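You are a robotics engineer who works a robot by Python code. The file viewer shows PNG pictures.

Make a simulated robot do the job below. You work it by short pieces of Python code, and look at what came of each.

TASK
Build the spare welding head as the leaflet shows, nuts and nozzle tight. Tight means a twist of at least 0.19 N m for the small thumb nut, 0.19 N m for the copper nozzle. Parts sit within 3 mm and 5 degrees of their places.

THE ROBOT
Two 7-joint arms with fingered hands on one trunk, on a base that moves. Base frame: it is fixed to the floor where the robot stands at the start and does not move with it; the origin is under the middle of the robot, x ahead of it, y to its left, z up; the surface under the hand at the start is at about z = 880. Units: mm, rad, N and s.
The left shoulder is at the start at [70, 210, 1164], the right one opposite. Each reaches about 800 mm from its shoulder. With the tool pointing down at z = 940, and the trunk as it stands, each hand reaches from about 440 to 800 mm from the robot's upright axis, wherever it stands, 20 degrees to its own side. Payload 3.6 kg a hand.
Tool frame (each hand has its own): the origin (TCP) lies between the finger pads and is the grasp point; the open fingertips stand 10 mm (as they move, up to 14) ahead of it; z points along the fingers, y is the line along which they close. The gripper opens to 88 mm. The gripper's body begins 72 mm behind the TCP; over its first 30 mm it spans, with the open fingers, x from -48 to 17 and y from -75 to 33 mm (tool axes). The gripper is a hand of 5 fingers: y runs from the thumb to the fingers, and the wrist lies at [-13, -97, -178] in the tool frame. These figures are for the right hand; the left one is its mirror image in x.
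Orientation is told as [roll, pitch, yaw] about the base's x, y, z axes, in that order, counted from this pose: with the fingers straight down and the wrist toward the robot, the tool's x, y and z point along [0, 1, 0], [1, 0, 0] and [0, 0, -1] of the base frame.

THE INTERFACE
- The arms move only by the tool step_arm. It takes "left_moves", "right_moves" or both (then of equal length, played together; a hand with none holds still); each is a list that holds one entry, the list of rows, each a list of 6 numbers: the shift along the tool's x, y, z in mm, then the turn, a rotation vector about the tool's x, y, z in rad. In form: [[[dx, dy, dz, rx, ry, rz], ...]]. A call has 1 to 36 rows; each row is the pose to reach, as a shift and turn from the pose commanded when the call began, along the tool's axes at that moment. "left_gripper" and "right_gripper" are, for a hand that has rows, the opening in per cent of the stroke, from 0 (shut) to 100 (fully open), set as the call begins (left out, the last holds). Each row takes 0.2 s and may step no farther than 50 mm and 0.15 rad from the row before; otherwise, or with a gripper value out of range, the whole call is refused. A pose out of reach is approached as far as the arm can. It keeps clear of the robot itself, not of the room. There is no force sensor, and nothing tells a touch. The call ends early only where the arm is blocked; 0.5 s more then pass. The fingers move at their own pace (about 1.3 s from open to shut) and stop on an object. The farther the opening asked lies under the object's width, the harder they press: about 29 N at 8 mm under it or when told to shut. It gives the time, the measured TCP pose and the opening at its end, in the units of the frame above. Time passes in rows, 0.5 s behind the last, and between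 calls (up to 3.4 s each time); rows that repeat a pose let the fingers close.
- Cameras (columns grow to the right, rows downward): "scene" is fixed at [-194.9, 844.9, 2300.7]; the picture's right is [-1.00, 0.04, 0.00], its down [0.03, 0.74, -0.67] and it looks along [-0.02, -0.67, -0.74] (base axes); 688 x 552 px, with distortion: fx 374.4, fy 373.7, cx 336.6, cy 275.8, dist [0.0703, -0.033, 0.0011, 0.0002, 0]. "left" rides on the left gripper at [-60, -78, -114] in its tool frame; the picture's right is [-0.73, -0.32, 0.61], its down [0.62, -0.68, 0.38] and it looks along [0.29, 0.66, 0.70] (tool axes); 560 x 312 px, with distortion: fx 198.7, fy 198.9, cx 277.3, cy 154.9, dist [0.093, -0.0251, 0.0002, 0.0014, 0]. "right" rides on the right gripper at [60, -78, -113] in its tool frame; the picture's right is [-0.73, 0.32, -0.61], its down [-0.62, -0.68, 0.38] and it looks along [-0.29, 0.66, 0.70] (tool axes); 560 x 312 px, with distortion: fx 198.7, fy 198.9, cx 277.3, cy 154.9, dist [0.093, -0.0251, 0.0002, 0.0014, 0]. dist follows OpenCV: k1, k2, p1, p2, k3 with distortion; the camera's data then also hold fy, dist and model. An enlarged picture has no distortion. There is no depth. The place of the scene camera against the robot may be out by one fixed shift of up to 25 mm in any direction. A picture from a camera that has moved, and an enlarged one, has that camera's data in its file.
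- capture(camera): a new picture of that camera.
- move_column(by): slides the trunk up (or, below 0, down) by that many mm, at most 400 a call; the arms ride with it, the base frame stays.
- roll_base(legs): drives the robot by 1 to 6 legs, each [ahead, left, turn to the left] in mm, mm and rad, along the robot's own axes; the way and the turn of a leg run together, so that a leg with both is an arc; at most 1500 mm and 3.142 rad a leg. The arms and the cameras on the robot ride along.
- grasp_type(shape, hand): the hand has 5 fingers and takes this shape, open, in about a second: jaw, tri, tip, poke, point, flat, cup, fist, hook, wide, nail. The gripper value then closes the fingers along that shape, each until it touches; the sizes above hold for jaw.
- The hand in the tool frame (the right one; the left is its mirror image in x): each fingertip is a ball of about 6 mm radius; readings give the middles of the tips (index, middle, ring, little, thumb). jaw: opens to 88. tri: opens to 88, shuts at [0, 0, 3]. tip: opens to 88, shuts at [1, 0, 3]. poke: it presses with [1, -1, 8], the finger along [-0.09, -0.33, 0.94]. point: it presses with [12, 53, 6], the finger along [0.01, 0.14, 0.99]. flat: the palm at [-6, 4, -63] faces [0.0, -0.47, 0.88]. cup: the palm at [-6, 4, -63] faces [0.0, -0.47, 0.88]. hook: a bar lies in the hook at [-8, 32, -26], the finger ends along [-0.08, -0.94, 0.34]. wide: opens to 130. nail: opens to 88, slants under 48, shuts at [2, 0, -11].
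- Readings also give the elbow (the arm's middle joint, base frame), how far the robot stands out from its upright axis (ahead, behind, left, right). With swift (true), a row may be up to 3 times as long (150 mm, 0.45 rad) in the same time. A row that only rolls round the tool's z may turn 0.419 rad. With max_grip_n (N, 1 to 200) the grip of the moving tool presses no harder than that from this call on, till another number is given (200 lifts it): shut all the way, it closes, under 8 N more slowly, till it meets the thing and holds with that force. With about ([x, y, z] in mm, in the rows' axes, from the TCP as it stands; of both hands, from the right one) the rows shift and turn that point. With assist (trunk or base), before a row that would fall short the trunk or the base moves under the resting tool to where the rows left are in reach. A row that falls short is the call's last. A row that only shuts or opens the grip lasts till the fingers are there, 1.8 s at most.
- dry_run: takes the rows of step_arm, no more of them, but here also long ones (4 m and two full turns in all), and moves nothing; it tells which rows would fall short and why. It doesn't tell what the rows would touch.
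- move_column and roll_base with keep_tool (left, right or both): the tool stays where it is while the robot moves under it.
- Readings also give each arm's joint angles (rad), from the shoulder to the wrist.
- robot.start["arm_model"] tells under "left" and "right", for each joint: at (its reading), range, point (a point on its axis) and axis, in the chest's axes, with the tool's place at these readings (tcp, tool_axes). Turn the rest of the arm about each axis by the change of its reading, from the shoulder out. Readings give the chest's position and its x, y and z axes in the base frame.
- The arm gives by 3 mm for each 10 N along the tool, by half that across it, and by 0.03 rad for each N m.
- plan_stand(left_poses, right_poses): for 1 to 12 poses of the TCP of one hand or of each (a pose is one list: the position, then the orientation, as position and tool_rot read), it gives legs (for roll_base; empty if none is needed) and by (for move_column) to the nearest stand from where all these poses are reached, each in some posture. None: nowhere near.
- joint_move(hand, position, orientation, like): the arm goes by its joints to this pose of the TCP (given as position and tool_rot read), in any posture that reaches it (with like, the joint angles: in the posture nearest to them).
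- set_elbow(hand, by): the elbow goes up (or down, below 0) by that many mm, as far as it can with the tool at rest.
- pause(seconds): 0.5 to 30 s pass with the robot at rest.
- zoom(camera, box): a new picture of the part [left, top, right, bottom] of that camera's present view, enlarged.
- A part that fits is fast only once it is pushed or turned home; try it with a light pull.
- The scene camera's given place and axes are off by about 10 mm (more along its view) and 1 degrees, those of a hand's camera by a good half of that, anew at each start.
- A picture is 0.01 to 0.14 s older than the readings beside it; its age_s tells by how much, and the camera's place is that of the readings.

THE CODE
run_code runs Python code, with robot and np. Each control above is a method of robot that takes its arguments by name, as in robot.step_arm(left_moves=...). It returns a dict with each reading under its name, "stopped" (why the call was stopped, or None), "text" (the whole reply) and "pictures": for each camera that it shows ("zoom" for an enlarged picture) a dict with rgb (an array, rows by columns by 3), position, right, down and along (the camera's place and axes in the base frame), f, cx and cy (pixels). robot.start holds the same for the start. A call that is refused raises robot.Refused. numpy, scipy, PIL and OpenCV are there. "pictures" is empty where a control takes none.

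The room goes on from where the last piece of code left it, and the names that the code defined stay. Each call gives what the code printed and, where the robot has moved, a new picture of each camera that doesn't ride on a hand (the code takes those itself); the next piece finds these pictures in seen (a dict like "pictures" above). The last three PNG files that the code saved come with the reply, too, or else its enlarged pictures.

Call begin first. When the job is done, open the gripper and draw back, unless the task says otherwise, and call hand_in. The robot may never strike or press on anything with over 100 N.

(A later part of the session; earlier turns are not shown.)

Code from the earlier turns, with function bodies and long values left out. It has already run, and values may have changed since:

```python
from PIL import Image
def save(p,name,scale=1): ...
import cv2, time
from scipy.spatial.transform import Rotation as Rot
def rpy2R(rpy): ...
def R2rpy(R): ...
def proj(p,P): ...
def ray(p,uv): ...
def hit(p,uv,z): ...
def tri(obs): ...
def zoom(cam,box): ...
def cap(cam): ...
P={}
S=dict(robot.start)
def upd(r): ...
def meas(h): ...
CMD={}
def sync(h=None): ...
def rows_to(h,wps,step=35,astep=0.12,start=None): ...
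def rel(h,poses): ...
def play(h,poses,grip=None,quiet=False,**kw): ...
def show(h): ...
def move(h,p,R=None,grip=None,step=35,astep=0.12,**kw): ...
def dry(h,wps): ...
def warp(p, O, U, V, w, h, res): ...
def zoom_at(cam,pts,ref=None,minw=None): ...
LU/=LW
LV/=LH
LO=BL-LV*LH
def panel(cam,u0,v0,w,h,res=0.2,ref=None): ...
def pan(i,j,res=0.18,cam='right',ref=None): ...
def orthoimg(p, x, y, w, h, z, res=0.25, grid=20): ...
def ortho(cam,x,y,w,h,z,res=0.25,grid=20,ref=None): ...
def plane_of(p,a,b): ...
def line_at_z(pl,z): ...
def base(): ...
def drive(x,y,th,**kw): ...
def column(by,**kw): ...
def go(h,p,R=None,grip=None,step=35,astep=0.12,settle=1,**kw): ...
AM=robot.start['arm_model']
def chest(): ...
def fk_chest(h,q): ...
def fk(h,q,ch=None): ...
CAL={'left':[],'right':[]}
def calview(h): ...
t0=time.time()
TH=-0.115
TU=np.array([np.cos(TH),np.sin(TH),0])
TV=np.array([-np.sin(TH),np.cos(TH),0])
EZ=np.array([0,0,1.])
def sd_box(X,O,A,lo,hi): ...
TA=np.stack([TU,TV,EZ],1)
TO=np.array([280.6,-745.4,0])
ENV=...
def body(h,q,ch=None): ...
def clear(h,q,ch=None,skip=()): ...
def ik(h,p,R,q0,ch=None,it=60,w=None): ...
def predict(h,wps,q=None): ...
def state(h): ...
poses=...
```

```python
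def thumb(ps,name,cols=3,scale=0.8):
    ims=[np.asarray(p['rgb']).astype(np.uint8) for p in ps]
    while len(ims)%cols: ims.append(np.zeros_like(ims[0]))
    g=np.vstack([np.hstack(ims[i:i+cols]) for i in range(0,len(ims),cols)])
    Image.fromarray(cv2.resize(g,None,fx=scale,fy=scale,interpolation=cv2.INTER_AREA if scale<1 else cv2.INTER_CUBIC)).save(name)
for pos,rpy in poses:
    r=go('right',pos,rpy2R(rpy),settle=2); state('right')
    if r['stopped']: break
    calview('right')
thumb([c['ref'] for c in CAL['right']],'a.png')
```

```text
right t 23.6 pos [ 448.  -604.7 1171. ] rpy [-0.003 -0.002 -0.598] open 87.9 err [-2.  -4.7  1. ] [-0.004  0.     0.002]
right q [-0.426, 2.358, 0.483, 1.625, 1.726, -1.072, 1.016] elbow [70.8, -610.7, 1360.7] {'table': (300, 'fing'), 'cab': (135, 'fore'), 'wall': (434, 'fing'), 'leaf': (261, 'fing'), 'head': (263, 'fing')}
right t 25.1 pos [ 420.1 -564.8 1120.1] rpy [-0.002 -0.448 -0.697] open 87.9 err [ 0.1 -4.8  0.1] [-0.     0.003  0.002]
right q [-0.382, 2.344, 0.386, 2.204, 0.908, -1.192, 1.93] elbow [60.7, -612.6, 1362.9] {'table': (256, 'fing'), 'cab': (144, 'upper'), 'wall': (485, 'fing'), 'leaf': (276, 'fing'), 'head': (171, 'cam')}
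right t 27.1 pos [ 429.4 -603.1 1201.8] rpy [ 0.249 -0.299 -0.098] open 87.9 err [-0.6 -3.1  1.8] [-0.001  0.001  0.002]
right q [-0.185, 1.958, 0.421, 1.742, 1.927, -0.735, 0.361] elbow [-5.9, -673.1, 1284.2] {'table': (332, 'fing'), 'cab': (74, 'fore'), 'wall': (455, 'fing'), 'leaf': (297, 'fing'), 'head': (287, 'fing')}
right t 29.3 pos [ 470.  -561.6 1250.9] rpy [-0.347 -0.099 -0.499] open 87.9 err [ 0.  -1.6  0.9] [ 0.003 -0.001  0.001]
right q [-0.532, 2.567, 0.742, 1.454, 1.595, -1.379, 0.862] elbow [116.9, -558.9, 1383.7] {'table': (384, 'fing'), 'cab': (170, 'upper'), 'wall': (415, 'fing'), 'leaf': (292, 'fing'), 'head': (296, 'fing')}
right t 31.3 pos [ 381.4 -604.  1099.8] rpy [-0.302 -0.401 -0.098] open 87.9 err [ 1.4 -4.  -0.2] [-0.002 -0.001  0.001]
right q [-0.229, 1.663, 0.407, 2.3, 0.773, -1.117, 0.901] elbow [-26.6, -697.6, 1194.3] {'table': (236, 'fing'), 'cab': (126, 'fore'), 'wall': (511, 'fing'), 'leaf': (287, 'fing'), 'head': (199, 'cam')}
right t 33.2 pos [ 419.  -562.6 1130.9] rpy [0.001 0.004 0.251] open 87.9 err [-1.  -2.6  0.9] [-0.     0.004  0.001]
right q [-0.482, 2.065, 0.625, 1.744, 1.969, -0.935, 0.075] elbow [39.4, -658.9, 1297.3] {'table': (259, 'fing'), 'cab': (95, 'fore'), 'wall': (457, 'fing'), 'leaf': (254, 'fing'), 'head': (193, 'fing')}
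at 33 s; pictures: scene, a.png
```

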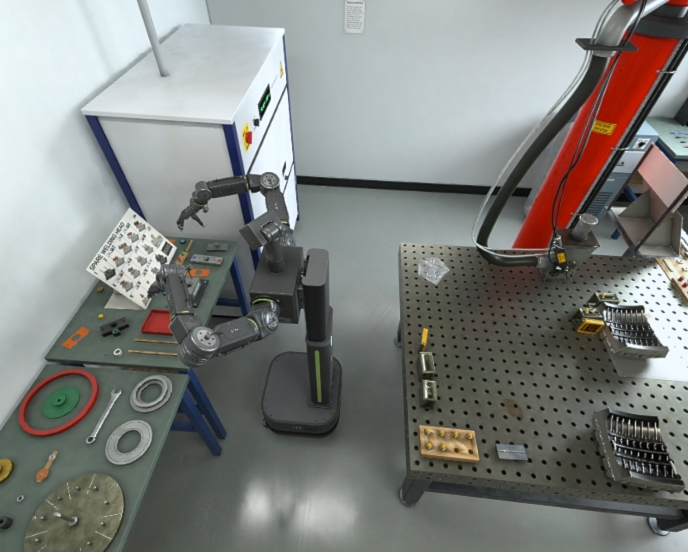

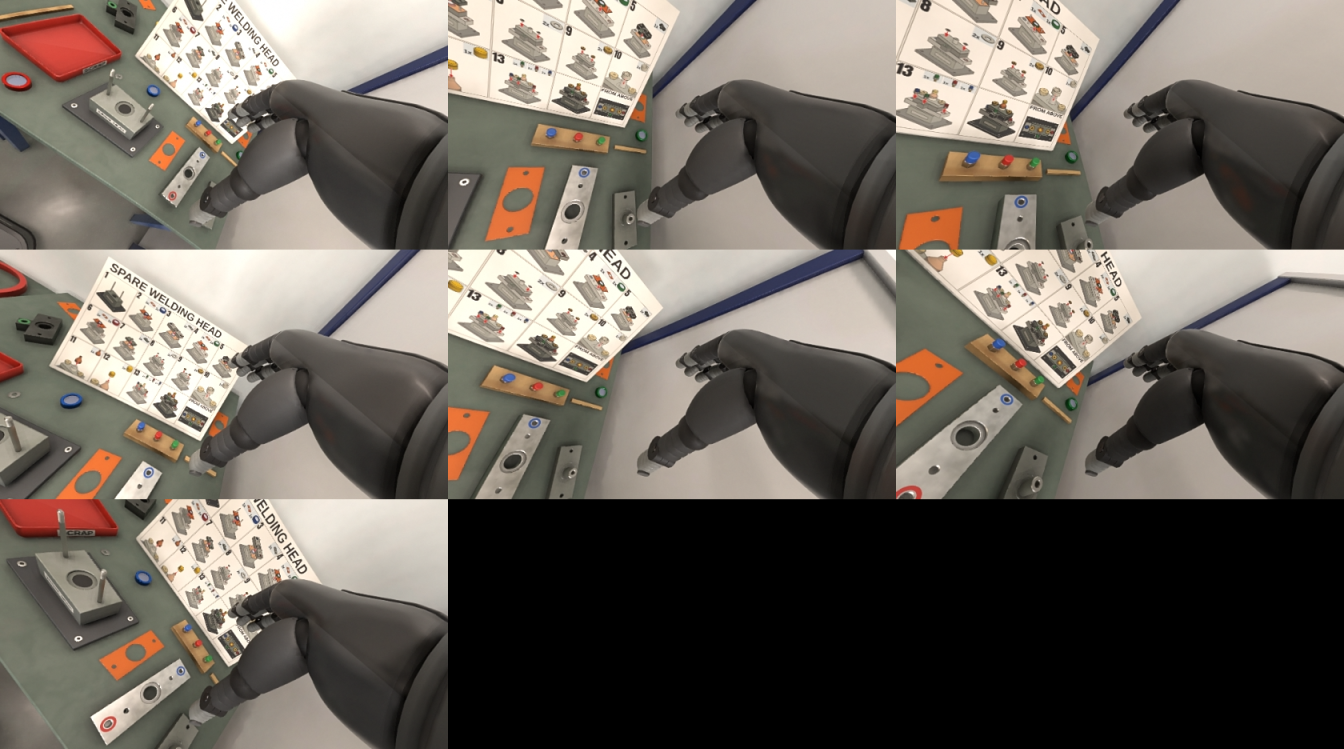

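```python
rp=[([470,-520,1130],[0,0,0.6]),([520,-480,1120],[0.1,0.2,0.5]),([540,-520,1150],[0,0.1,-0.3]),([560,-520,1170],[0,0,-0.9]),([540,-450,1150],[0,-0.3,-1.2]),([480,-400,1130],[-0.2,-0.5,-0.8])]
q=None; c0=CMD['right']
for pos,rpy in rp:
    pr=predict('right',[(pos,rpy2R(rpy))],q); q=pr['q']; CMD['right']=(np.array(pos,float),rpy2R(rpy)); print(pos,rpy,pr)
CMD['right']=c0
lp=[([480,-180,1150],[0,0,-0.5]),([500,-260,1150],[0,-0.3,-0.1]),([500,-280,1150],[0,0,0.4]),([470,-250,1200],[0.3,-0.2,0.0]),([520,-250,1170],[-0.3,-0.3,-0.5]),([540,-180,1120],[0,-0.4,-0.9]),([540,-300,1180],[0,0.15,-0.3]),([520,-330,1170],[0,-0.3,0.7]),([480,-200,1100],[0.3,-0.5,-0.3])]
q=None; c0=CMD['left']
for pos,rpy in lp:
    pr=predict('left',[(pos,rpy2R(rpy))],q); q=pr['q']; CMD['left']=(np.array(pos,float),rpy2R(rpy)); print(pos,rpy,pr)
CMD['left']=c0
```

```text
[470, -520, 1130] [0, 0, 0.6] {'q': array([-0.78,  2.24,  0.85,  1.47,  2.27, -0.96, -0.42]), 'miss': np.float64(0.0), 'table': (258, 'fing'), 'cab': (95, 'fore'), 'wall': (409, 'fing'), 'leaf': (213, 'fing'), 'head': (161, 'fing')}
[520, -480, 1120] [0.1, 0.2, 0.5] {'q': array([-0.96,  2.57,  0.88,  1.07,  2.39, -1.15, -0.32]), 'miss': np.float64(0.0), 'table': (241, 'fing'), 'cab': (109, 'upper'), 'wall': (355, 'fing'), 'leaf': (158, 'fing'), 'head': (147, 'fing')}
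[540, -520, 1150] [0, 0.1, -0.3] {'q': array([-0.85,  2.57,  0.83,  1.21,  1.9 , -1.09,  0.65]), 'miss': np.float64(0.0), 'table': (245, 'fing'), 'cab': (151, 'upper'), 'wall': (340, 'fing'), 'leaf': (158, 'fing'), 'head': (154, 'fing')}
[560, -520, 1170] [0, 0, -0.9] {'q': array([-0.97,  2.57,  1.1 ,  1.23,  1.44, -1.41,  1.34]), 'miss': np.float64(17.6), 'table': (279, 'fing'), 'cab': (154, 'upper'), 'wall': (338, 'fing'), 'leaf': (168, 'fing'), 'head': (208, 'fing')}
[540, -450, 1150] [0, -0.3, -1.2] {'q': array([-0.83,  2.57,  0.89,  1.64,  1.27, -1.41,  1.93]), 'miss': np.float64(59.0), 'table': (266, 'fing'), 'cab': (155, 'upper'), 'wall': (361, 'fing'), 'leaf': (190, 'fing'), 'head': (172, 'palm')}
[480, -400, 1130] [-0.2, -0.5, -0.8] {'q': array([-0.73,  2.57,  0.84,  1.98,  1.09, -1.41,  1.87]), 'miss': np.float64(58.3), 'table': (266, 'fing'), 'cab': (155, 'upper'), 'wall': (406, 'fing'), 'leaf': (216, 'fing'), 'head': (149, 'fing')}
[480, -180, 1150] [0, 0, -0.5] {'q': array([ 2.34,  0.52, -2.06,  1.74,  1.76, -0.95,  0.81]), 'miss': np.float64(0.0), 'table': (278, 'fing'), 'cab': (578, 'cam'), 'wall': (437, 'fing'), 'leaf': (249, 'fing'), 'head': (196, 'fing')}
[500, -260, 1150] [0, -0.3, -0.1] {'q': array([ 2.42,  0.15, -2.17,  1.71,  1.36, -1.  ,  1.67]), 'miss': np.float64(0.0), 'table': (280, 'fing'), 'cab': (464, 'cam'), 'wall': (424, 'fing'), 'leaf': (233, 'fing'), 'head': (171, 'fing')}
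[500, -280, 1150] [0, 0, 0.4] {'q': array([ 2.3 , -0.09, -2.12,  1.19,  1.82, -1.41,  1.63]), 'miss': np.float64(0.0), 'table': (278, 'fing'), 'cab': (413, 'cam'), 'wall': (418, 'fing'), 'leaf': (224, 'fing'), 'head': (163, 'fing')}
[470, -250, 1200] [0.3, -0.2, 0.0] {'q': array([ 2.49, -0.02, -2.11,  1.48,  1.67, -1.38,  1.35]), 'miss': np.float64(0.0), 'table': (288, 'fing'), 'cab': (414, 'cam'), 'wall': (423, 'fing'), 'leaf': (234, 'fing'), 'head': (172, 'fing')}
[520, -250, 1170] [-0.3, -0.3, -0.5] {'q': array([ 2.2 ,  0.52, -1.99,  1.67,  1.55, -0.57,  1.02]), 'miss': np.float64(0.0), 'table': (299, 'fing'), 'cab': (441, 'cam'), 'wall': (396, 'fing'), 'leaf': (219, 'fing'), 'head': (194, 'fing')}
[540, -180, 1120] [0, -0.4, -0.9] {'q': array([ 2.07,  0.74, -1.98,  1.73,  1.66, -0.43,  0.29]), 'miss': np.float64(0.0), 'table': (255, 'fing'), 'cab': (561, 'fing'), 'wall': (391, 'fing'), 'leaf': (203, 'fing'), 'head': (188, 'fing')}
[540, -300, 1180] [0, 0.15, -0.3] {'q': array([ 2.15, -0.07, -1.98,  0.81,  1.99, -1.28,  0.65]), 'miss': np.float64(0.1), 'table': (261, 'fing'), 'cab': (443, 'cam'), 'wall': (359, 'fing'), 'leaf': (191, 'fing'), 'head': (183, 'fing')}
[520, -330, 1170] [0, -0.3, 0.7] {'q': array([ 2.38, -0.4 , -2.41,  1.  ,  1.94, -1.41,  1.83]), 'miss': np.float64(26.3), 'table': (297, 'fing'), 'cab': (359, 'cam'), 'wall': (363, 'fing'), 'leaf': (196, 'fing'), 'head': (176, 'fing')}
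[480, -200, 1100] [0.3, -0.5, -0.3] {'q': array([ 2.67, -0.09, -2.55,  2.08,  0.95, -0.87,  2.19]), 'miss': np.float64(13.0), 'table': (237, 'fing'), 'cab': (362, 'cam'), 'wall': (416, 'fing'), 'leaf': (232, 'fing'), 'head': (146, 'cam')}
at 33 s; pictures: none, as the robot has not moved
```

```python
for pos,rpy in [rp[0],rp[1],rp[2],([520,-560,1170],[0,-0.1,-0.85]),([420,-500,1150],[0,-0.1,-0.1])]:
    r=go('right',pos,rpy2R(rpy),settle=2); state('right')
    if r['stopped']: break
    calview('right')
go('right',[350,-540,1180],rpy2R([0,0,-0.1]))
for pos,rpy in [lp[0],lp[1],([500,-270,1150],[0,-0.1,0.35]),lp[3],lp[4],lp[5],lp[6],([480,-200,1110],[0.2,-0.4,-0.4]),([450,-150,1200],[0,-0.1,-0.8])]:
    r=go('left',pos,rpy2R(rpy),settle=2); state('left')
    if r['stopped']: break
    calview('left')
thumb([c['ref'] for c in CAL['left']],'a.png')
```

```text
right t 34.5 pos [ 470.  -524.2 1129.9] rpy [ 0.004 -0.003  0.603] open 87.9 err [ 0.  -4.2 -0.1] [ 0.005 -0.     0.003]
right q [-0.777, 2.224, 0.848, 1.477, 2.271, -0.967, -0.417] elbow [108.2, -636.4, 1292.9] {'table': (258, 'fing'), 'cab': (99, 'upper'), 'wall': (412, 'fing'), 'leaf': (216, 'fing'), 'head': (162, 'fing')}
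right t 35.8 pos [ 520.1 -484.2 1120.7] rpy [0.107 0.199 0.498] open 87.9 err [ 0.1 -4.2  0.7] [ 0.007  0.002 -0.003]
right q [-0.951, 2.555, 0.871, 1.091, 2.398, -1.148, -0.319] elbow [187.2, -569.3, 1301.6] {'table': (242, 'fing'), 'cab': (150, 'upper'), 'wall': (358, 'fing'), 'leaf': (161, 'fing'), 'head': (147, 'fing')}
right t 38.0 pos [ 540.4 -523.1 1150.2] rpy [ 0.001  0.098 -0.302] open 87.9 err [ 0.4 -3.1  0.2] [ 0.    -0.002 -0.002]
right q [-0.831, 2.557, 0.815, 1.225, 1.904, -1.082, 0.654] elbow [171.7, -566.1, 1327.5] {'table': (277, 'fing'), 'cab': (152, 'upper'), 'wall': (340, 'fing'), 'leaf': (168, 'fing'), 'head': (206, 'fing')}
right t 39.7 pos [ 518.9 -564.5 1169.1] rpy [ 0.001 -0.099 -0.848] open 87.9 err [-1.1 -4.5 -0.9] [ 0.001 -0.     0.002]
right q [-0.723, 2.548, 0.74, 1.412, 1.545, -1.244, 1.372] elbow [149.7, -566.7, 1351.5] {'table': (301, 'fing'), 'cab': (153, 'upper'), 'wall': (375, 'fing'), 'leaf': (212, 'fing'), 'head': (237, 'palm')}
right t 41.9 pos [ 420.6 -501.6 1150.1] rpy [ 0.004 -0.096 -0.1  ] open 87.9 err [ 0.6 -1.6  0.1] [0.004 0.004 0.   ]
right q [-0.508, 2.119, 0.785, 1.983, 1.536, -1.021, 0.881] elbow [52.0, -655.6, 1308.9] {'table': (282, 'fing'), 'cab': (120, 'upper'), 'wall': (467, 'fing'), 'leaf': (275, 'fing'), 'head': (183, 'fing')}
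right t 43.4 pos [ 348.7 -543.8 1180.5] rpy [-0.001 -0.001 -0.1  ] open 87.9 err [-1.3 -3.8  0.5] [-0.001 -0.001 -0.   ]
left t 45.2 pos [ 478.7 -185.1 1148.5] rpy [ 0.002 -0.001 -0.502] open 87.6 err [-1.3 -5.1 -1.5] [ 0.001 -0.002 -0.002]
left q [2.334, 0.527, -2.039, 1.758, 1.73, -0.958, 0.833] elbow [259.1, 131.9, 1347.3] {'table': (277, 'fing'), 'cab': (575, 'cam'), 'wall': (439, 'fing'), 'leaf': (249, 'fing'), 'head': (193, 'fing')}
left t 47.1 pos [ 499.9 -262.  1151.1] rpy [ 0.004 -0.302 -0.103] open 87.6 err [-0.1 -2.   1.1] [ 0.004 -0.002 -0.002]
left q [2.379, 0.185, -2.105, 1.726, 1.316, -1.07, 1.662] elbow [255.8, 32.2, 1372.6] {'table': (286, 'fing'), 'cab': (463, 'cam'), 'wall': (427, 'fing'), 'leaf': (237, 'fing'), 'head': (172, 'fing')}
left t 48.7 pos [ 498.4 -272.4 1149.8] rpy [ 0.001 -0.102  0.348] open 87.6 err [-1.6 -2.4 -0.2] [ 0.002 -0.002 -0.002]
left q [2.316, -0.024, -2.082, 1.356, 1.672, -1.393, 1.71] elbow [259.9, -33.8, 1362.0] {'table': (283, 'fing'), 'cab': (419, 'cam'), 'wall': (425, 'fing'), 'leaf': (234, 'fing'), 'head': (169, 'fing')}
left t 50.1 pos [ 469.4 -252.6 1198.2] rpy [ 0.304 -0.205  0.002] open 87.6 err [-0.6 -2.6 -1.8] [ 0.004 -0.005  0.003]
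left q [2.503, -0.017, -2.11, 1.496, 1.67, -1.377, 1.37] elbow [221.7, -26.9, 1402.2] {'table': (334, 'fing'), 'cab': (427, 'cam'), 'wall': (453, 'fing'), 'leaf': (285, 'fing'), 'head': (217, 'fing')}
left t 52.4 pos [ 519.6 -251.2 1171. ] rpy [-0.295 -0.296 -0.501] open 87.6 err [-0.4 -1.2  1. ] [0.006 0.001 0.   ]
left q [2.169, 0.541, -1.936, 1.684, 1.517, -0.614, 1.021] elbow [284.8, 129.6, 1311.0] {'table': (300, 'fing'), 'cab': (550, 'fing'), 'wall': (397, 'fing'), 'leaf': (221, 'fing'), 'head': (196, 'fing')}
left t 54.5 pos [ 538.9 -182.9 1121.2] rpy [-0.002 -0.4   -0.901] open 87.6 err [-1.1 -2.9  1.2] [-0.001  0.001 -0.002]
left q [2.042, 0.752, -1.941, 1.745, 1.62, -0.452, 0.321] elbow [274.0, 187.4, 1265.1] {'table': (256, 'fing'), 'cab': (606, 'fing'), 'wall': (395, 'fing'), 'leaf': (206, 'fing'), 'head': (188, 'fing')}
left t 57.8 pos [ 539.5 -301.4 1179.4] rpy [ 0.006  0.147 -0.299] open 87.6 err [-0.5 -1.4 -0.6] [ 0.005 -0.005  0.   ]
left q [2.138, -0.038, -1.922, 0.855, 1.918, -1.297, 0.684] elbow [289.1, -48.1, 1318.7] {'table': (305, 'fing'), 'cab': (443, 'cam'), 'wall': (361, 'fing'), 'leaf': (195, 'fing'), 'head': (196, 'fing')}
left t 59.9 pos [ 479.4 -203.1 1110.5] rpy [ 0.2   -0.399 -0.405] open 87.6 err [-0.6 -3.1  0.5] [ 0.     0.001 -0.005]
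left q [2.412, 0.368, -2.238, 2.082, 0.923, -0.993, 1.709] elbow [251.8, 92.0, 1372.0] {'table': (248, 'fing'), 'cab': (535, 'cam'), 'wall': (456, 'fing'), 'leaf': (243, 'fing'), 'head': (159, 'fing')}
left t 61.6 pos [ 449.5 -150.8 1199.5] rpy [ 0.005 -0.095 -0.799] open 87.6 err [-0.5 -0.8 -0.5] [ 0.007 -0.     0.001]
left q [2.45, 0.721, -2.03, 1.841, 1.951, -0.881, 0.394] elbow [222.6, 189.2, 1346.6] {'table': (331, 'fing'), 'cab': (619, 'fing'), 'wall': (476, 'fing'), 'leaf': (314, 'fing'), 'head': (252, 'fing')}
at 62 s; pictures: scene, a.png
```

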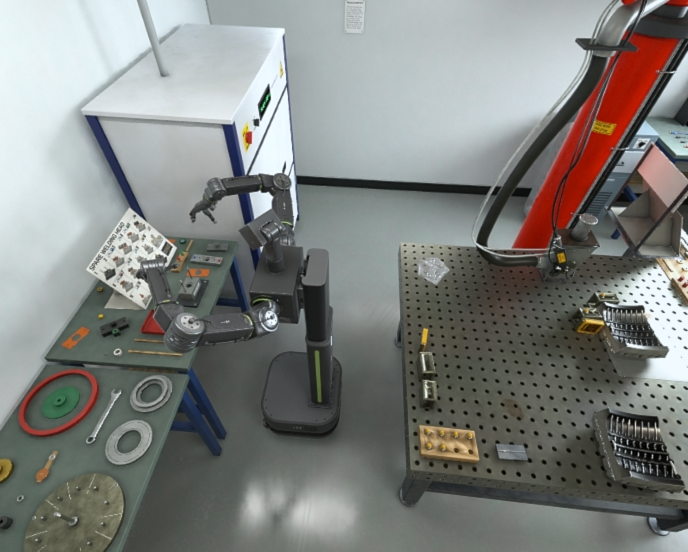

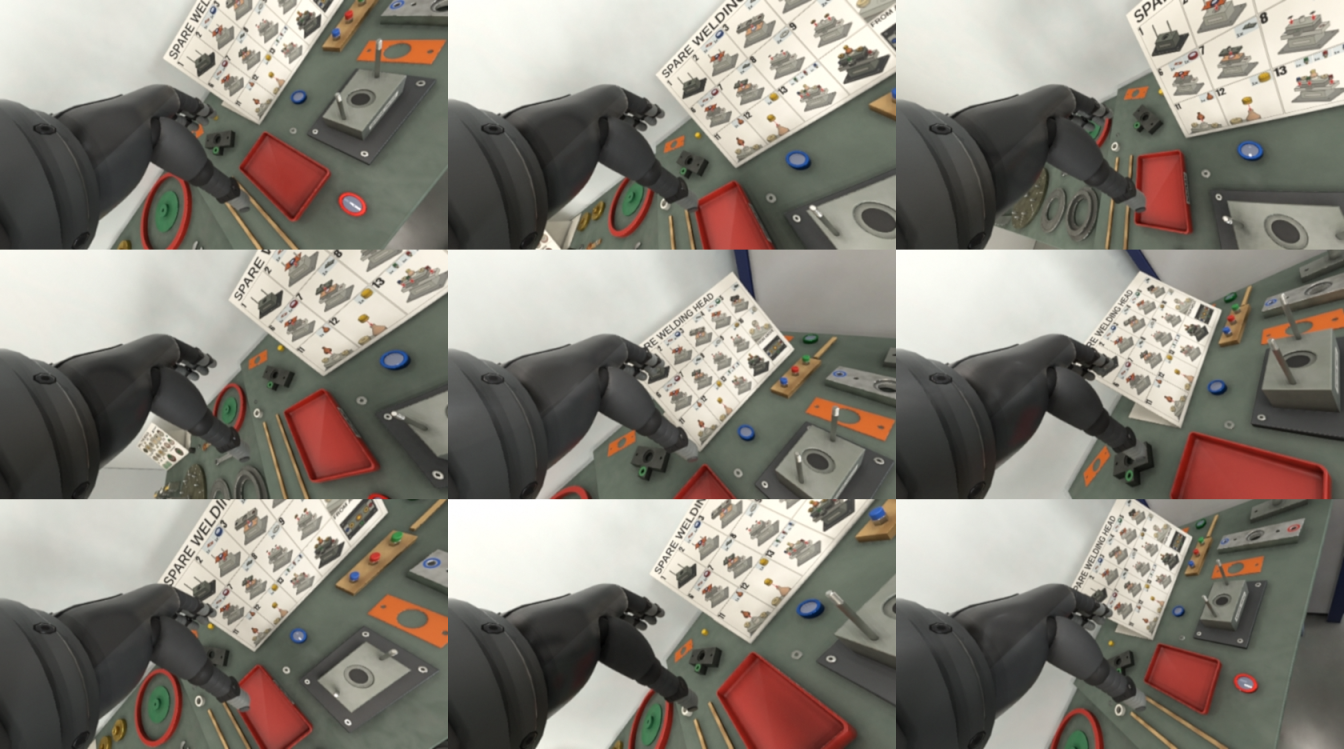

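```python
from scipy.optimize import least_squares
RES=0.4; OO=LO-15*LU-15*LV; WW,HH=450,330
def rect_tiles(v):
    out=[]
    ii,jj=np.meshgrid(np.arange(int(WW/RES)),np.arange(int(HH/RES)))
    X=OO+ii.reshape(-1,1)*RES*LU+jj.reshape(-1,1)*RES*LV
    for t in v['tiles']:
        uv=proj(t,X).astype(np.float32); ok=((uv[:,0]>2)&(uv[:,0]<557)&(uv[:,1]>2)&(uv[:,1]<309)).reshape(ii.shape)
        g=cv2.cvtColor(np.asarray(t['rgb']).astype(np.uint8),cv2.COLOR_RGB2GRAY)
        im=cv2.remap(g,uv[:,0].reshape(ii.shape),uv[:,1].reshape(ii.shape),cv2.INTER_CUBIC)
        out.append((im,ok,t))
    return out
views=[(h,v) for h in('right','left') for v in CAL[h]]
RT=[rect_tiles(v) for h,v in views]
# reference mosaic from the right view that shows the whole leaflet
k0=3; refim=np.zeros(RT[k0][0][0].shape,np.uint8); best=np.full(refim.shape,-1.0)
for im,ok,t in RT[k0]:
    d=cv2.distanceTransform(ok.astype(np.uint8),cv2.DIST_L2,3); m=(d>best)&ok; refim[m]=im[m]; best[m]=d[m]
mask=np.zeros_like(refim); mask[int(45/RES):int(295/RES),int(35/RES):int(400/RES)]=255
fe=cv2.goodFeaturesToTrack(cv2.GaussianBlur(refim,(0,0),1.5),150,0.05,28,mask=mask,blockSize=15).reshape(-1,2).round().astype(int)
print(len(fe)); Image.fromarray(refim).save('a.png')
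OBS=[]; r_=26; s_=50
for k,rt in enumerate(RT):
    n=0
    for i,(x,y) in enumerate(fe):
        tp=cv2.GaussianBlur(refim[y-r_:y+r_+1,x-r_:x+r_+1],(0,0),1.0); bb=None
        for im,ok,t in rt:
            if not ok[y,x]: continue
            x0,y0=max(0,x-r_-s_),max(0,y-r_-s_); sub=cv2.GaussianBlur(im[y0:y+r_+s_+1,x0:x+r_+s_+1],(0,0),1.0)
            c=cv2.matchTemplate(sub,tp,cv2.TM_CCOEFF_NORMED); j,ii=np.unravel_index(c.argmax(),c.shape)
            if c[j,ii]<0.85 or j in(0,c.shape[0]-1) or ii in(0,c.shape[1]-1): continue
            if not ok[y0+j:y0+j+2*r_+1,x0+ii:x0+ii+2*r_+1].all(): continue
            dx=0.5*(c[j,ii-1]-c[j,ii+1])/(c[j,ii-1]-2*c[j,ii]+c[j,ii+1]); dy=0.5*(c[j-1,ii]-c[j+1,ii])/(c[j-1,ii]-2*c[j,ii]+c[j+1,ii])
            if bb is None or c[j,ii]>bb[0]: bb=(c[j,ii],x0+ii+dx+r_,y0+j+dy+r_,t)
        if bb:
            X=OO+bb[1]*RES*LU+bb[2]*RES*LV; t=bb[3]; d=X-t['position']
            A=np.stack([t['right'],t['down'],t['along']]); c=A@d
            OBS.append((k,i,c[0]/c[2],c[1]/c[2])); n+=1
    print(k,views[k][0],n,end='; ')
```

```text
150
0 right 129; 1 right 73; 2 right 74; 3 right 150; 4 right 82; 5 right 86; 6 right 116; 7 right 73; 8 right 74; 9 right 119; 10 right 88; 11 right 130; 12 left 80; 13 left 112; 14 left 65; 15 left 63; 16 left 103; 17 left 76; 18 left 112; 19 left 77; 20 left 80;
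at 62 s; pictures: a.png
```

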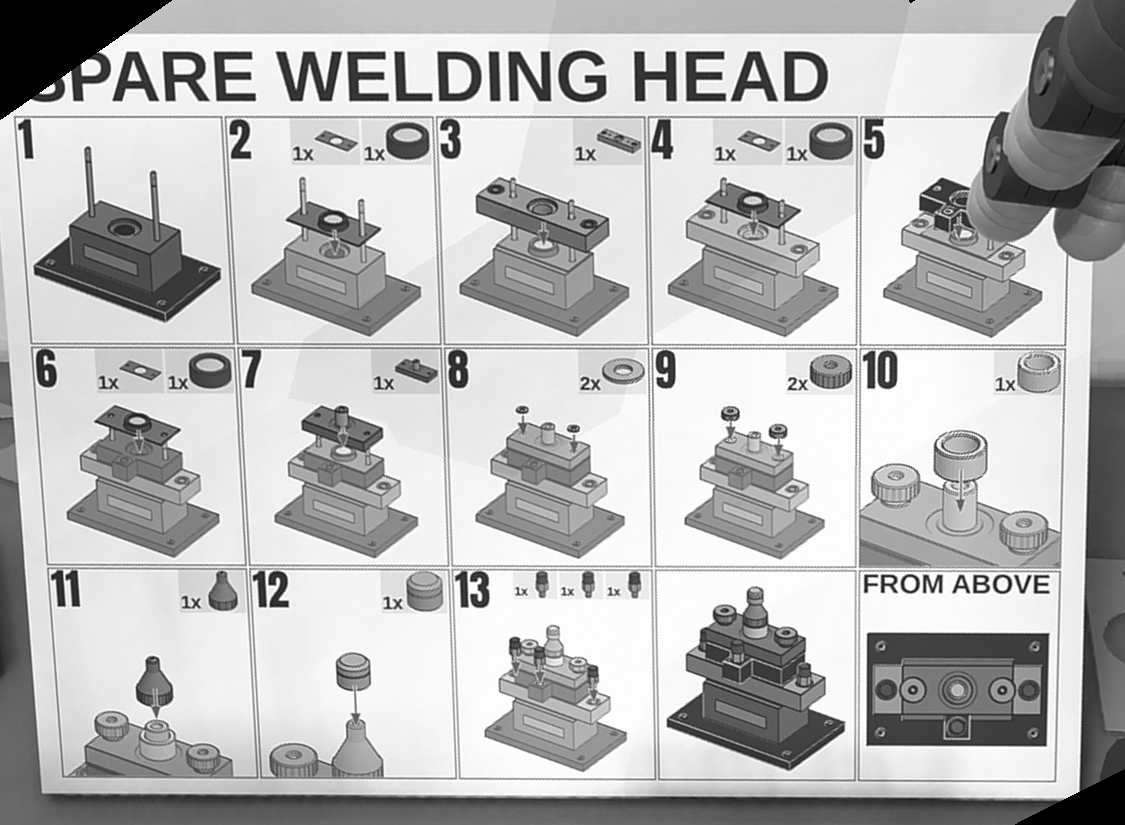

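```python
from scipy.sparse import lil_matrix
O_=np.array(OBS); vk=O_[:,0].astype(int); fi=O_[:,1].astype(int); nv=len(views); nf=len(fe)
def camAx(p):
    A=np.stack([p['right'],p['down'],p['along']],1); u,_,vt=np.linalg.svd(A); return u@vt
Vp=np.array([v['ref']['position'] for h,v in views]); VA=np.array([camAx(v['ref']) for h,v in views]); Vt=np.array([v['tcp'][0] for h,v in views]); Vh=np.array([0 if h=='right' else 1 for h,v in views])
LN=np.cross(LU,LV)
def unpack(x):
    return x[:12].reshape(2,6),x[12:15],x[15:15+6*nv].reshape(nv,6),x[15+6*nv:].reshape(nf,2)
def poses_(he,nz):
    A=VA@Rot.from_rotvec(he[Vh,3:]).as_matrix(); p=Vp+np.einsum('kij,kj->ki',VA,he[Vh,:3])
    N=Rot.from_rotvec(nz[:,3:]).as_matrix()
    return Vt+np.einsum('kij,kj->ki',N,p-Vt)+nz[:,:3], N@A
SP,SR=1.0,0.0025
def resid(x):
    he,pl,nz,uv=unpack(x); p,A=poses_(he,nz)
    X=OO+uv[:,:1]*LU+uv[:,1:]*LV+(pl[0]+pl[1]*(uv[:,:1]-225)+pl[2]*(uv[:,1:]-165))*LN
    c=np.einsum('kji,kj->ki',A[vk],X[fi]-p[vk])
    r=(c[:,:2]/c[:,2:]-O_[:,2:])/0.0004
    r=r/np.sqrt(1+(r**2).sum(1,keepdims=True)/8)**0.5
    return np.r_[r.ravel(),(nz[:,:3]/SP).ravel(),(nz[:,3:]/SR).ravel(),(he[:,:3]/5).ravel(),(he[:,3:]/0.01).ravel()]
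x0=np.r_[np.zeros(15+6*nv),(fe*RES).ravel()]
t0=time.time()
sol=least_squares(resid,x0,x_scale='jac',max_nfev=25); he,pl,nz,uv=unpack(sol.x)
print(time.time()-t0,sol.cost,np.median(np.abs(sol.fun[:2*len(O_)]))); print(he); print(pl)
cov=np.linalg.inv(sol.jac.T@sol.jac); print(np.sqrt(np.diag(cov))[:12])
print(np.c_[nz[:,:3],nz[:,3:]*1000].round(1)); print(nz.std(0))
```

```text
8.319029331207275 5023.119199056435 0.4089467593423858
[[-0.083  0.743  4.308 -0.016 -0.006  0.004]
 [ 3.164  1.648 -9.872 -0.011 -0.01  -0.007]]
[-8.248 -0.013  0.091]
[0.754 0.779 0.798 0.001 0.002 0.002 0.984 0.792 0.806 0.002 0.001 0.001]
[[ 0.1 -0.2  0.3 -0.6  0.3  0.5]
 [-0.6  1.2 -0.8  0.3 -0.1 -0.1]
 [-0.1  0.8 -0.3  0.1 -1.  -0.6]
 [ 0.3 -0.9  1.3  0.3 -0.6 -1.3]
 [ 0.3  0.1  0.7 -0.1  1.2 -0.4]
 [ 0.7 -0.2 -0.3  0.1  0.2  1. ]
 [ 0.2  0.3  0.4 -0.3  0.5  0.4]
 [ 0.1  0.7 -0.4  0.3  0.1  0.9]
 [-0.8 -0.3 -0.4  1.3  0.2  0.5]
 [-0.2 -1.  -0.9 -0.4  1.6 -0.6]
 [-0.3  0.1  0.3 -0.  -1.3 -0.8]
 [ 0.3 -0.1  0.  -0.9  0.5 -0.5]
 [-0.2  0.2 -0.5  0.4  1.4 -1.4]
 [-0.  -0.5 -0.6  0.8 -0.7 -0.4]
 [ 0.2  0.6  0.2 -1.8 -1.6 -1.3]
 [-0.7 -0.8  0.5 -0.8 -1.4  0. ]
 [-0.5 -0.2 -0.5  0.7 -0.6  0.2]
 [-0.1  0.  -0.4 -0.8 -0.6  1.9]
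 [ 0.4 -0.3  0.7 -0.2  0.8  0.3]
 [ 0.8  0.4 -0.   0.5  2.2  0.5]
 [ 0.2  0.1  0.7  1.  -1.8  1.6]]
[0.422 0.552 0.56  0.001 0.001 0.001]
at 62 s; pictures: none, as the robot has not moved
```

```python
for it in range(2):
    e=np.linalg.norm(resid(sol.x)[:2*len(O_)].reshape(-1,2),axis=1)
    keep=e<2.5; print(keep.mean())
    O_=O_[keep]; vk=O_[:,0].astype(int); fi=O_[:,1].astype(int)
    SP,SR=0.7,0.0014
    sol=least_squares(resid,sol.x,x_scale='jac',max_nfev=25); he,pl,nz,uv=unpack(sol.x)
    print(sol.cost,he,pl,nz.std(0)*[1,1,1,1000,1000,1000])
HE={'right':he[0].copy(),'left':he[1].copy()}
def fix(p,h):
    if h not in HE or p.get('fixed'): return p
    q=dict(p); A=camAx(p); q['position']=p['position']+A@HE[h][:3]; A=A@Rot.from_rotvec(HE[h][3:]).as_matrix()
    q['right'],q['down'],q['along']=A[:,0],A[:,1],A[:,2]; q['fixed']=True; q['hand']=h
    return q
def zoom(cam,box):
    p=fix(robot.zoom(camera=cam,box=[float(b) for b in box])['pictures']['zoom'],cam)
    if cam!='scene': p['tcp']=meas(cam)
    return p
def cap(cam):
    p=fix(robot.capture(camera=cam)['pictures'][cam],cam)
    if cam!='scene': p['tcp']=meas(cam)
    return p
for k in list(P):
    if k[0]=='r': P[k]=fix(P[k],'right')
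    if k[0]=='l': P[k]=fix(P[k],'left')
pc,Ac=poses_(he,nz)
for k,(h,v) in enumerate(views):
    for p in [v['ref'],v['head']]+v['tiles']:
        p['raw']=(p['position'],p['right'],p['down'],p['along'])
        p['position']=pc[k]; p['right'],p['down'],p['along']=Ac[k].T; p['fixed']=True
# leaflet plane
f=lambda u,v:OO+u*LU+v*LV+(pl[0]+pl[1]*(u-225)+pl[2]*(v-165))*LN
a,b,c=f(225,165),f(226,165),f(225,166); n_=np.cross(b-a,c-a); n_/=np.linalg.norm(n_); print('normal',n_)
def hitplane(p,uv,O,n):
    D=ray(p,uv); t=((O-p['position'])@n)/(D@n); return p['position']+D*t[:,None]
print('BL',hitplane(P['r0'],(357/2,243/2),a,n_),hitplane(P['r1'],(55/2,125/2),a,n_),hitplane(P['l2'],(979/2,260/2),a,n_))
print('TL',hitplane(P['r0'],(513/2,53/2),a,n_),hitplane(P['l2'],(612/2,73/2),a,n_))
print('BR',hitplane(P['r1'],(435/2,421/2),a,n_),hitplane(P['r2'],(394/2,303/2),a,n_))
thumb([views[k][1]['head'] for k in (0,6,7,8,12,16,17,18,20)],'a.png',3,0.9)
```

```text
0.9836901121304791
859.7153269112786 [[ -0.021   0.853   4.353  -0.016  -0.006   0.004]
 [  3.376   1.535 -10.152  -0.012  -0.011  -0.006]] [-8.282 -0.013  0.092] [0.389 0.542 0.56  0.584 0.768 0.754]
0.9994818652849741
856.3740281839716 [[ -0.021   0.853   4.354  -0.016  -0.006   0.004]
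 [  3.373   1.534 -10.149  -0.012  -0.011  -0.006]] [-8.286 -0.013  0.092] [0.39  0.542 0.56  0.584 0.769 0.754]
normal [ 0.862 -0.083 -0.5  ]
BL [[ 632.155 -273.776  885.343]] [[ 633.02  -269.9    886.191]] [[ 634.043 -264.37   887.038]]
TL [[ 781.883 -285.839 1145.545]] [[ 781.016 -282.67  1143.524]]
BR [[ 592.504 -686.936  885.484]] [[ 592.093 -688.917  885.106]]
at 62 s; pictures: a.png
```

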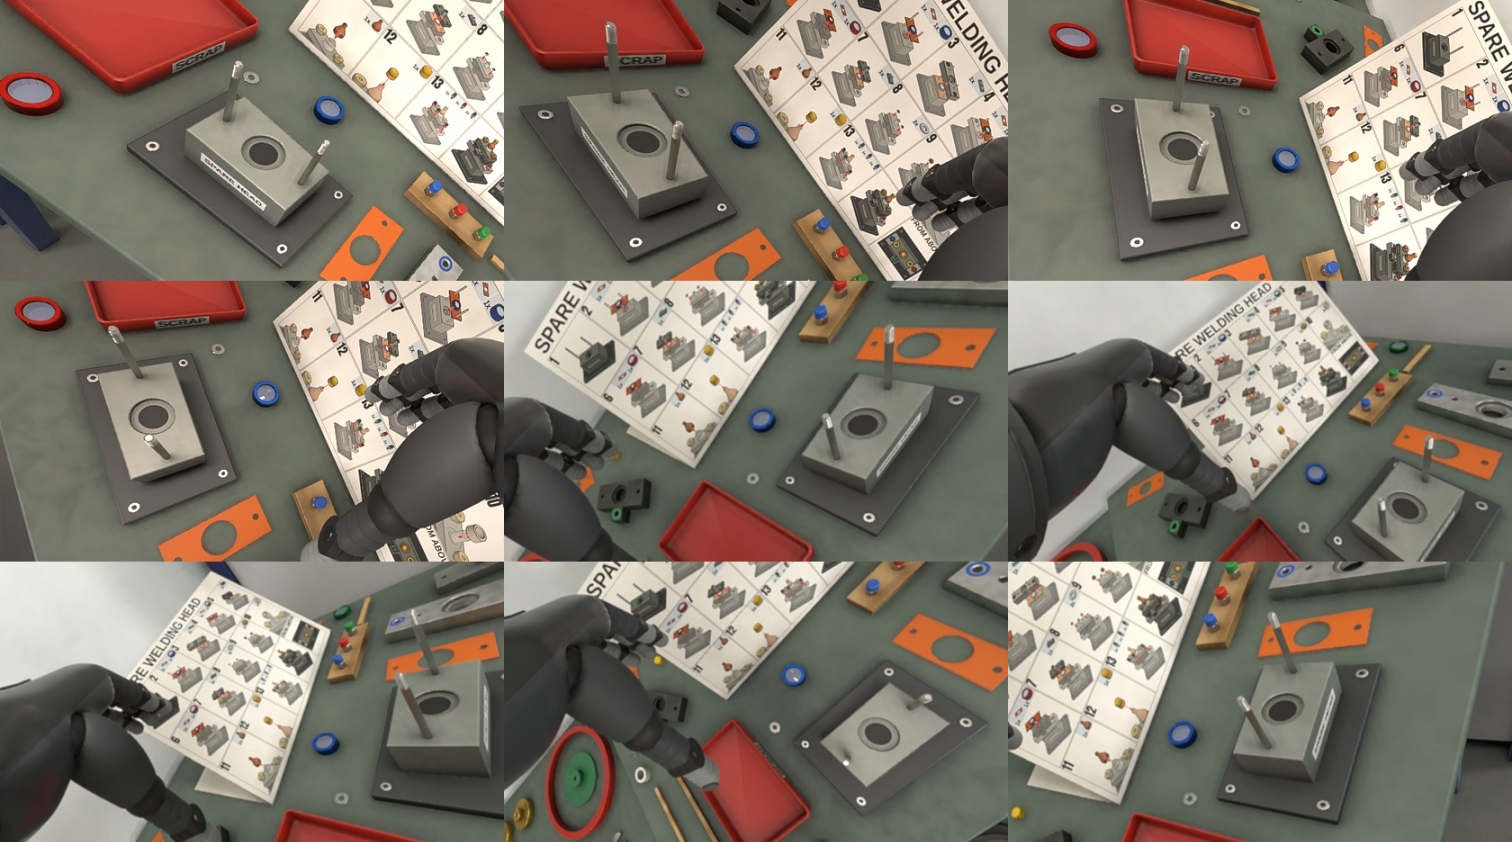

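```python
BL=np.array([633,-270,885.5]); LU=np.array([-0.0958,-0.9954,0]); LV=-np.array([0.5*0.9954,-0.5*0.0958,0.866]); LO=BL-LV*298
ENV['leaf']=(LO,np.stack([LU,LV,np.cross(LU,LV)],1),[-2,-3,-4],[423,300,4])
ks=(0,6,7,8,12,16,17,18,20)
def T9(n,uv): return (views[ks[n]][1]['head'],((uv[0]-504*(n%3)+0.5)/0.9-0.5,(uv[1]-280.8*(n//3)+0.5)/0.9-0.5))
for nm,o in dict(Ltip=[(0,(238,63)),(1,(610,25)),(2,(1184,48)),(3,(112,329)),(4,(828,417))],
                 Lbase=[(0,(230,119)),(1,(616,99)),(2,(1179,109)),(3,(140,375)),(4,(835,457))],
                 Rtip=[(0,(326,143)),(1,(678,124)),(2,(1203,143)),(3,(148,438)),(4,(890,327))],
                 Rbase=[(0,(308,180)),(1,(672,176)),(2,(1195,186)),(3,(167,456)),(4,(887,386))],
                 washer=[(0,(251,78)),(1,(682,92)),(2,(1245,111)),(3,(218,349)),(4,(753,478)),(6,(341,798)),(8,(1190,799))],
                 blue=[(0,(330,108)),(1,(745,133)),(2,(1286,158)),(3,(266,393)),(4,(762,419))]).items():
    print(nm,*tri([T9(*a) for a in o]))
ims=[orthoimg(views[k][1]['head'],455,-362,150,110,940,0.2,10) for k in (6,8,12,18)]
Image.fromarray(np.vstack([np.hstack(ims[:2]),np.hstack(ims[2:])])).save('a.png')
```

```text
Ltip [ 449.407 -322.665 1024.846] [0.8, 0.42, 0.17, 0.25, 1.42]
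Lbase [ 451.091 -323.262  942.824] [2.07, 1.55, 1.1, 0.65, 0.82]
Rtip [ 438.276 -406.234 1024.903] [0.31, 0.3, 0.77, 0.26, 0.11]
Rbase [ 440.451 -407.556  945.375] [3.72, 0.71, 0.76, 1.18, 2.48]
washer [ 542.892 -287.834  879.875] [0.21, 0.24, 0.83, 0.41, 0.6, 0.37, 0.68]
blue [ 567.006 -371.187  891.562] [0.72, 0.12, 0.53, 0.68, 1.08]
at 62 s; pictures: a.png
```

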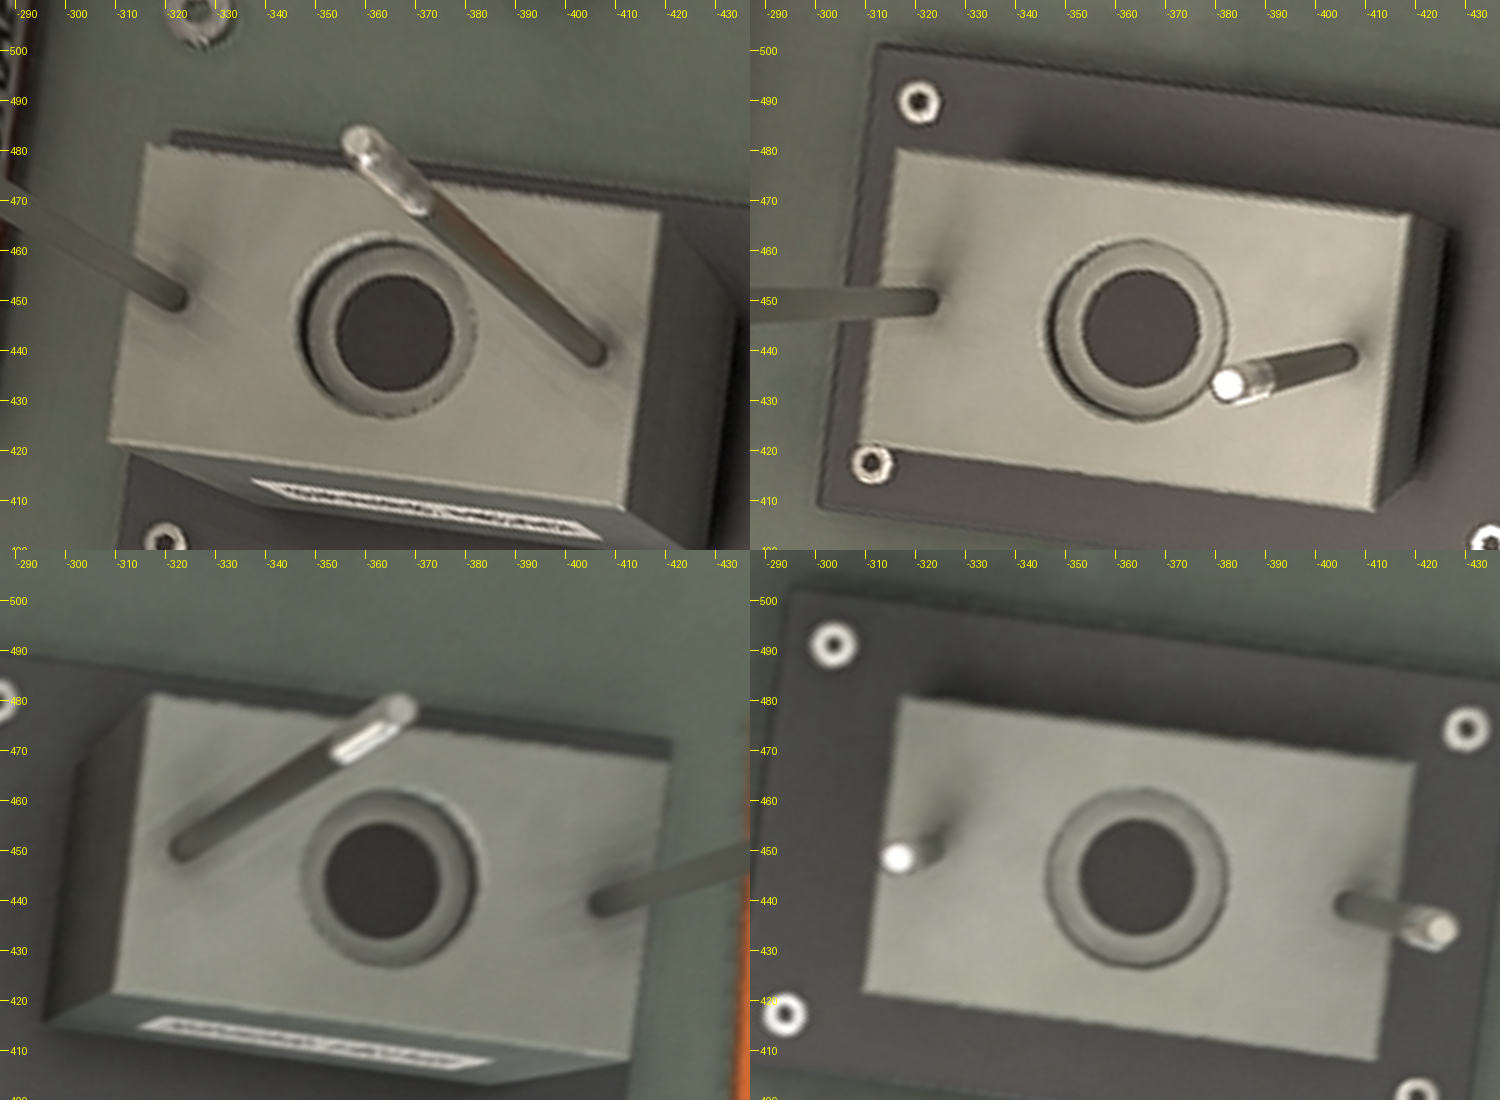

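```python
HC=np.array([444.5,-364.6,0]); HY=-0.132
HU=np.array([np.cos(HY),np.sin(HY),0]); HV=np.array([-np.sin(HY),np.cos(HY),0]); HA=np.stack([HU,HV,EZ],1)
ENV['head']=(HC,HA,[-30,-52,880],[30,52,1028])
def shape(h,s):
    r=upd(robot.grasp_type(shape=s,hand=h)); print(h,s,r['stopped'],S[h+'_opening'],S[h+'_fingertips']); return r
def grip(h,mm=None,pct=None,n=1,**kw):
    g=pct if pct is not None else mm/88*100
    r=play(h,[CMD[h]]*n,g,quiet=True,**kw); print(h,'opening',S[h+'_opening'],np.array(S[h+'_fingertips'])[[0,1,4]].tolist()); return r
print(predict('left',[([400,-120,1130],rpy2R([-0.5,-0.45,-1.0]))]))
print(predict('right',[([400,-430,1130],rpy2R([0,0,HY]))]))
go('left',[400,-120,1130],rpy2R([-0.5,-0.45,-1.0])); state('left')
go('right',[400,-430,1130],rpy2R([0,0,HY]))
shape('right','nail'); grip('right',46)
save(cap('left'),'a.png',2); save(cap('right'),'b.png',2)
```

```text
{'q': array([ 1.89,  1.18, -1.76,  2.01,  2.53, -0.63, -0.4 ]), 'miss': np.float64(0.0), 'table': (255, 'fing'), 'cab': (626, 'fing'), 'wall': (481, 'fing'), 'leaf': (306, 'fing'), 'head': (209, 'fing')}
{'q': array([-0.5 ,  2.32,  0.77,  2.08,  1.6 , -1.02,  1.14]), 'miss': np.float64(0.0), 'table': (258, 'fing'), 'cab': (130, 'upper'), 'wall': (491, 'fing'), 'leaf': (273, 'fing'), 'head': (113, 'fing')}
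left t 64.2 pos [ 397.8 -122.3 1129.7] rpy [-0.498 -0.451 -1.002] open 87.6 err [-2.2 -2.3 -0.3] [ 0.    -0.002 -0.001]
left q [1.88, 1.18, -1.74, 2.021, 2.513, -0.625, -0.384] elbow [203.3, 283.9, 1202.2] {'table': (256, 'fing'), 'cab': (659, 'fing'), 'wall': (526, 'fing'), 'leaf': (324, 'fing'), 'head': (210, 'fing')}
right t 65.9 pos [ 400.2 -432.3 1130.4] rpy [ 0.005 -0.001 -0.13 ] open 87.9 err [ 0.2 -2.3  0.4] [ 0.005 -0.002  0.002]
right nail None 86.1 [[-0.2, 48.0, 1.9], [-6.8, -3.0, -36.5], [-21.5, -5.9, -41.9], [-29.5, -7.4, -47.4], [0.3, -48.9, 1.4]]
right opening 46.4 [[-0.5, 28.5, -10.9], [-7.3, -2.7, -40.8], [0.0, -28.8, -10.6]]
at 69 s; pictures: scene, a.png, b.png
```

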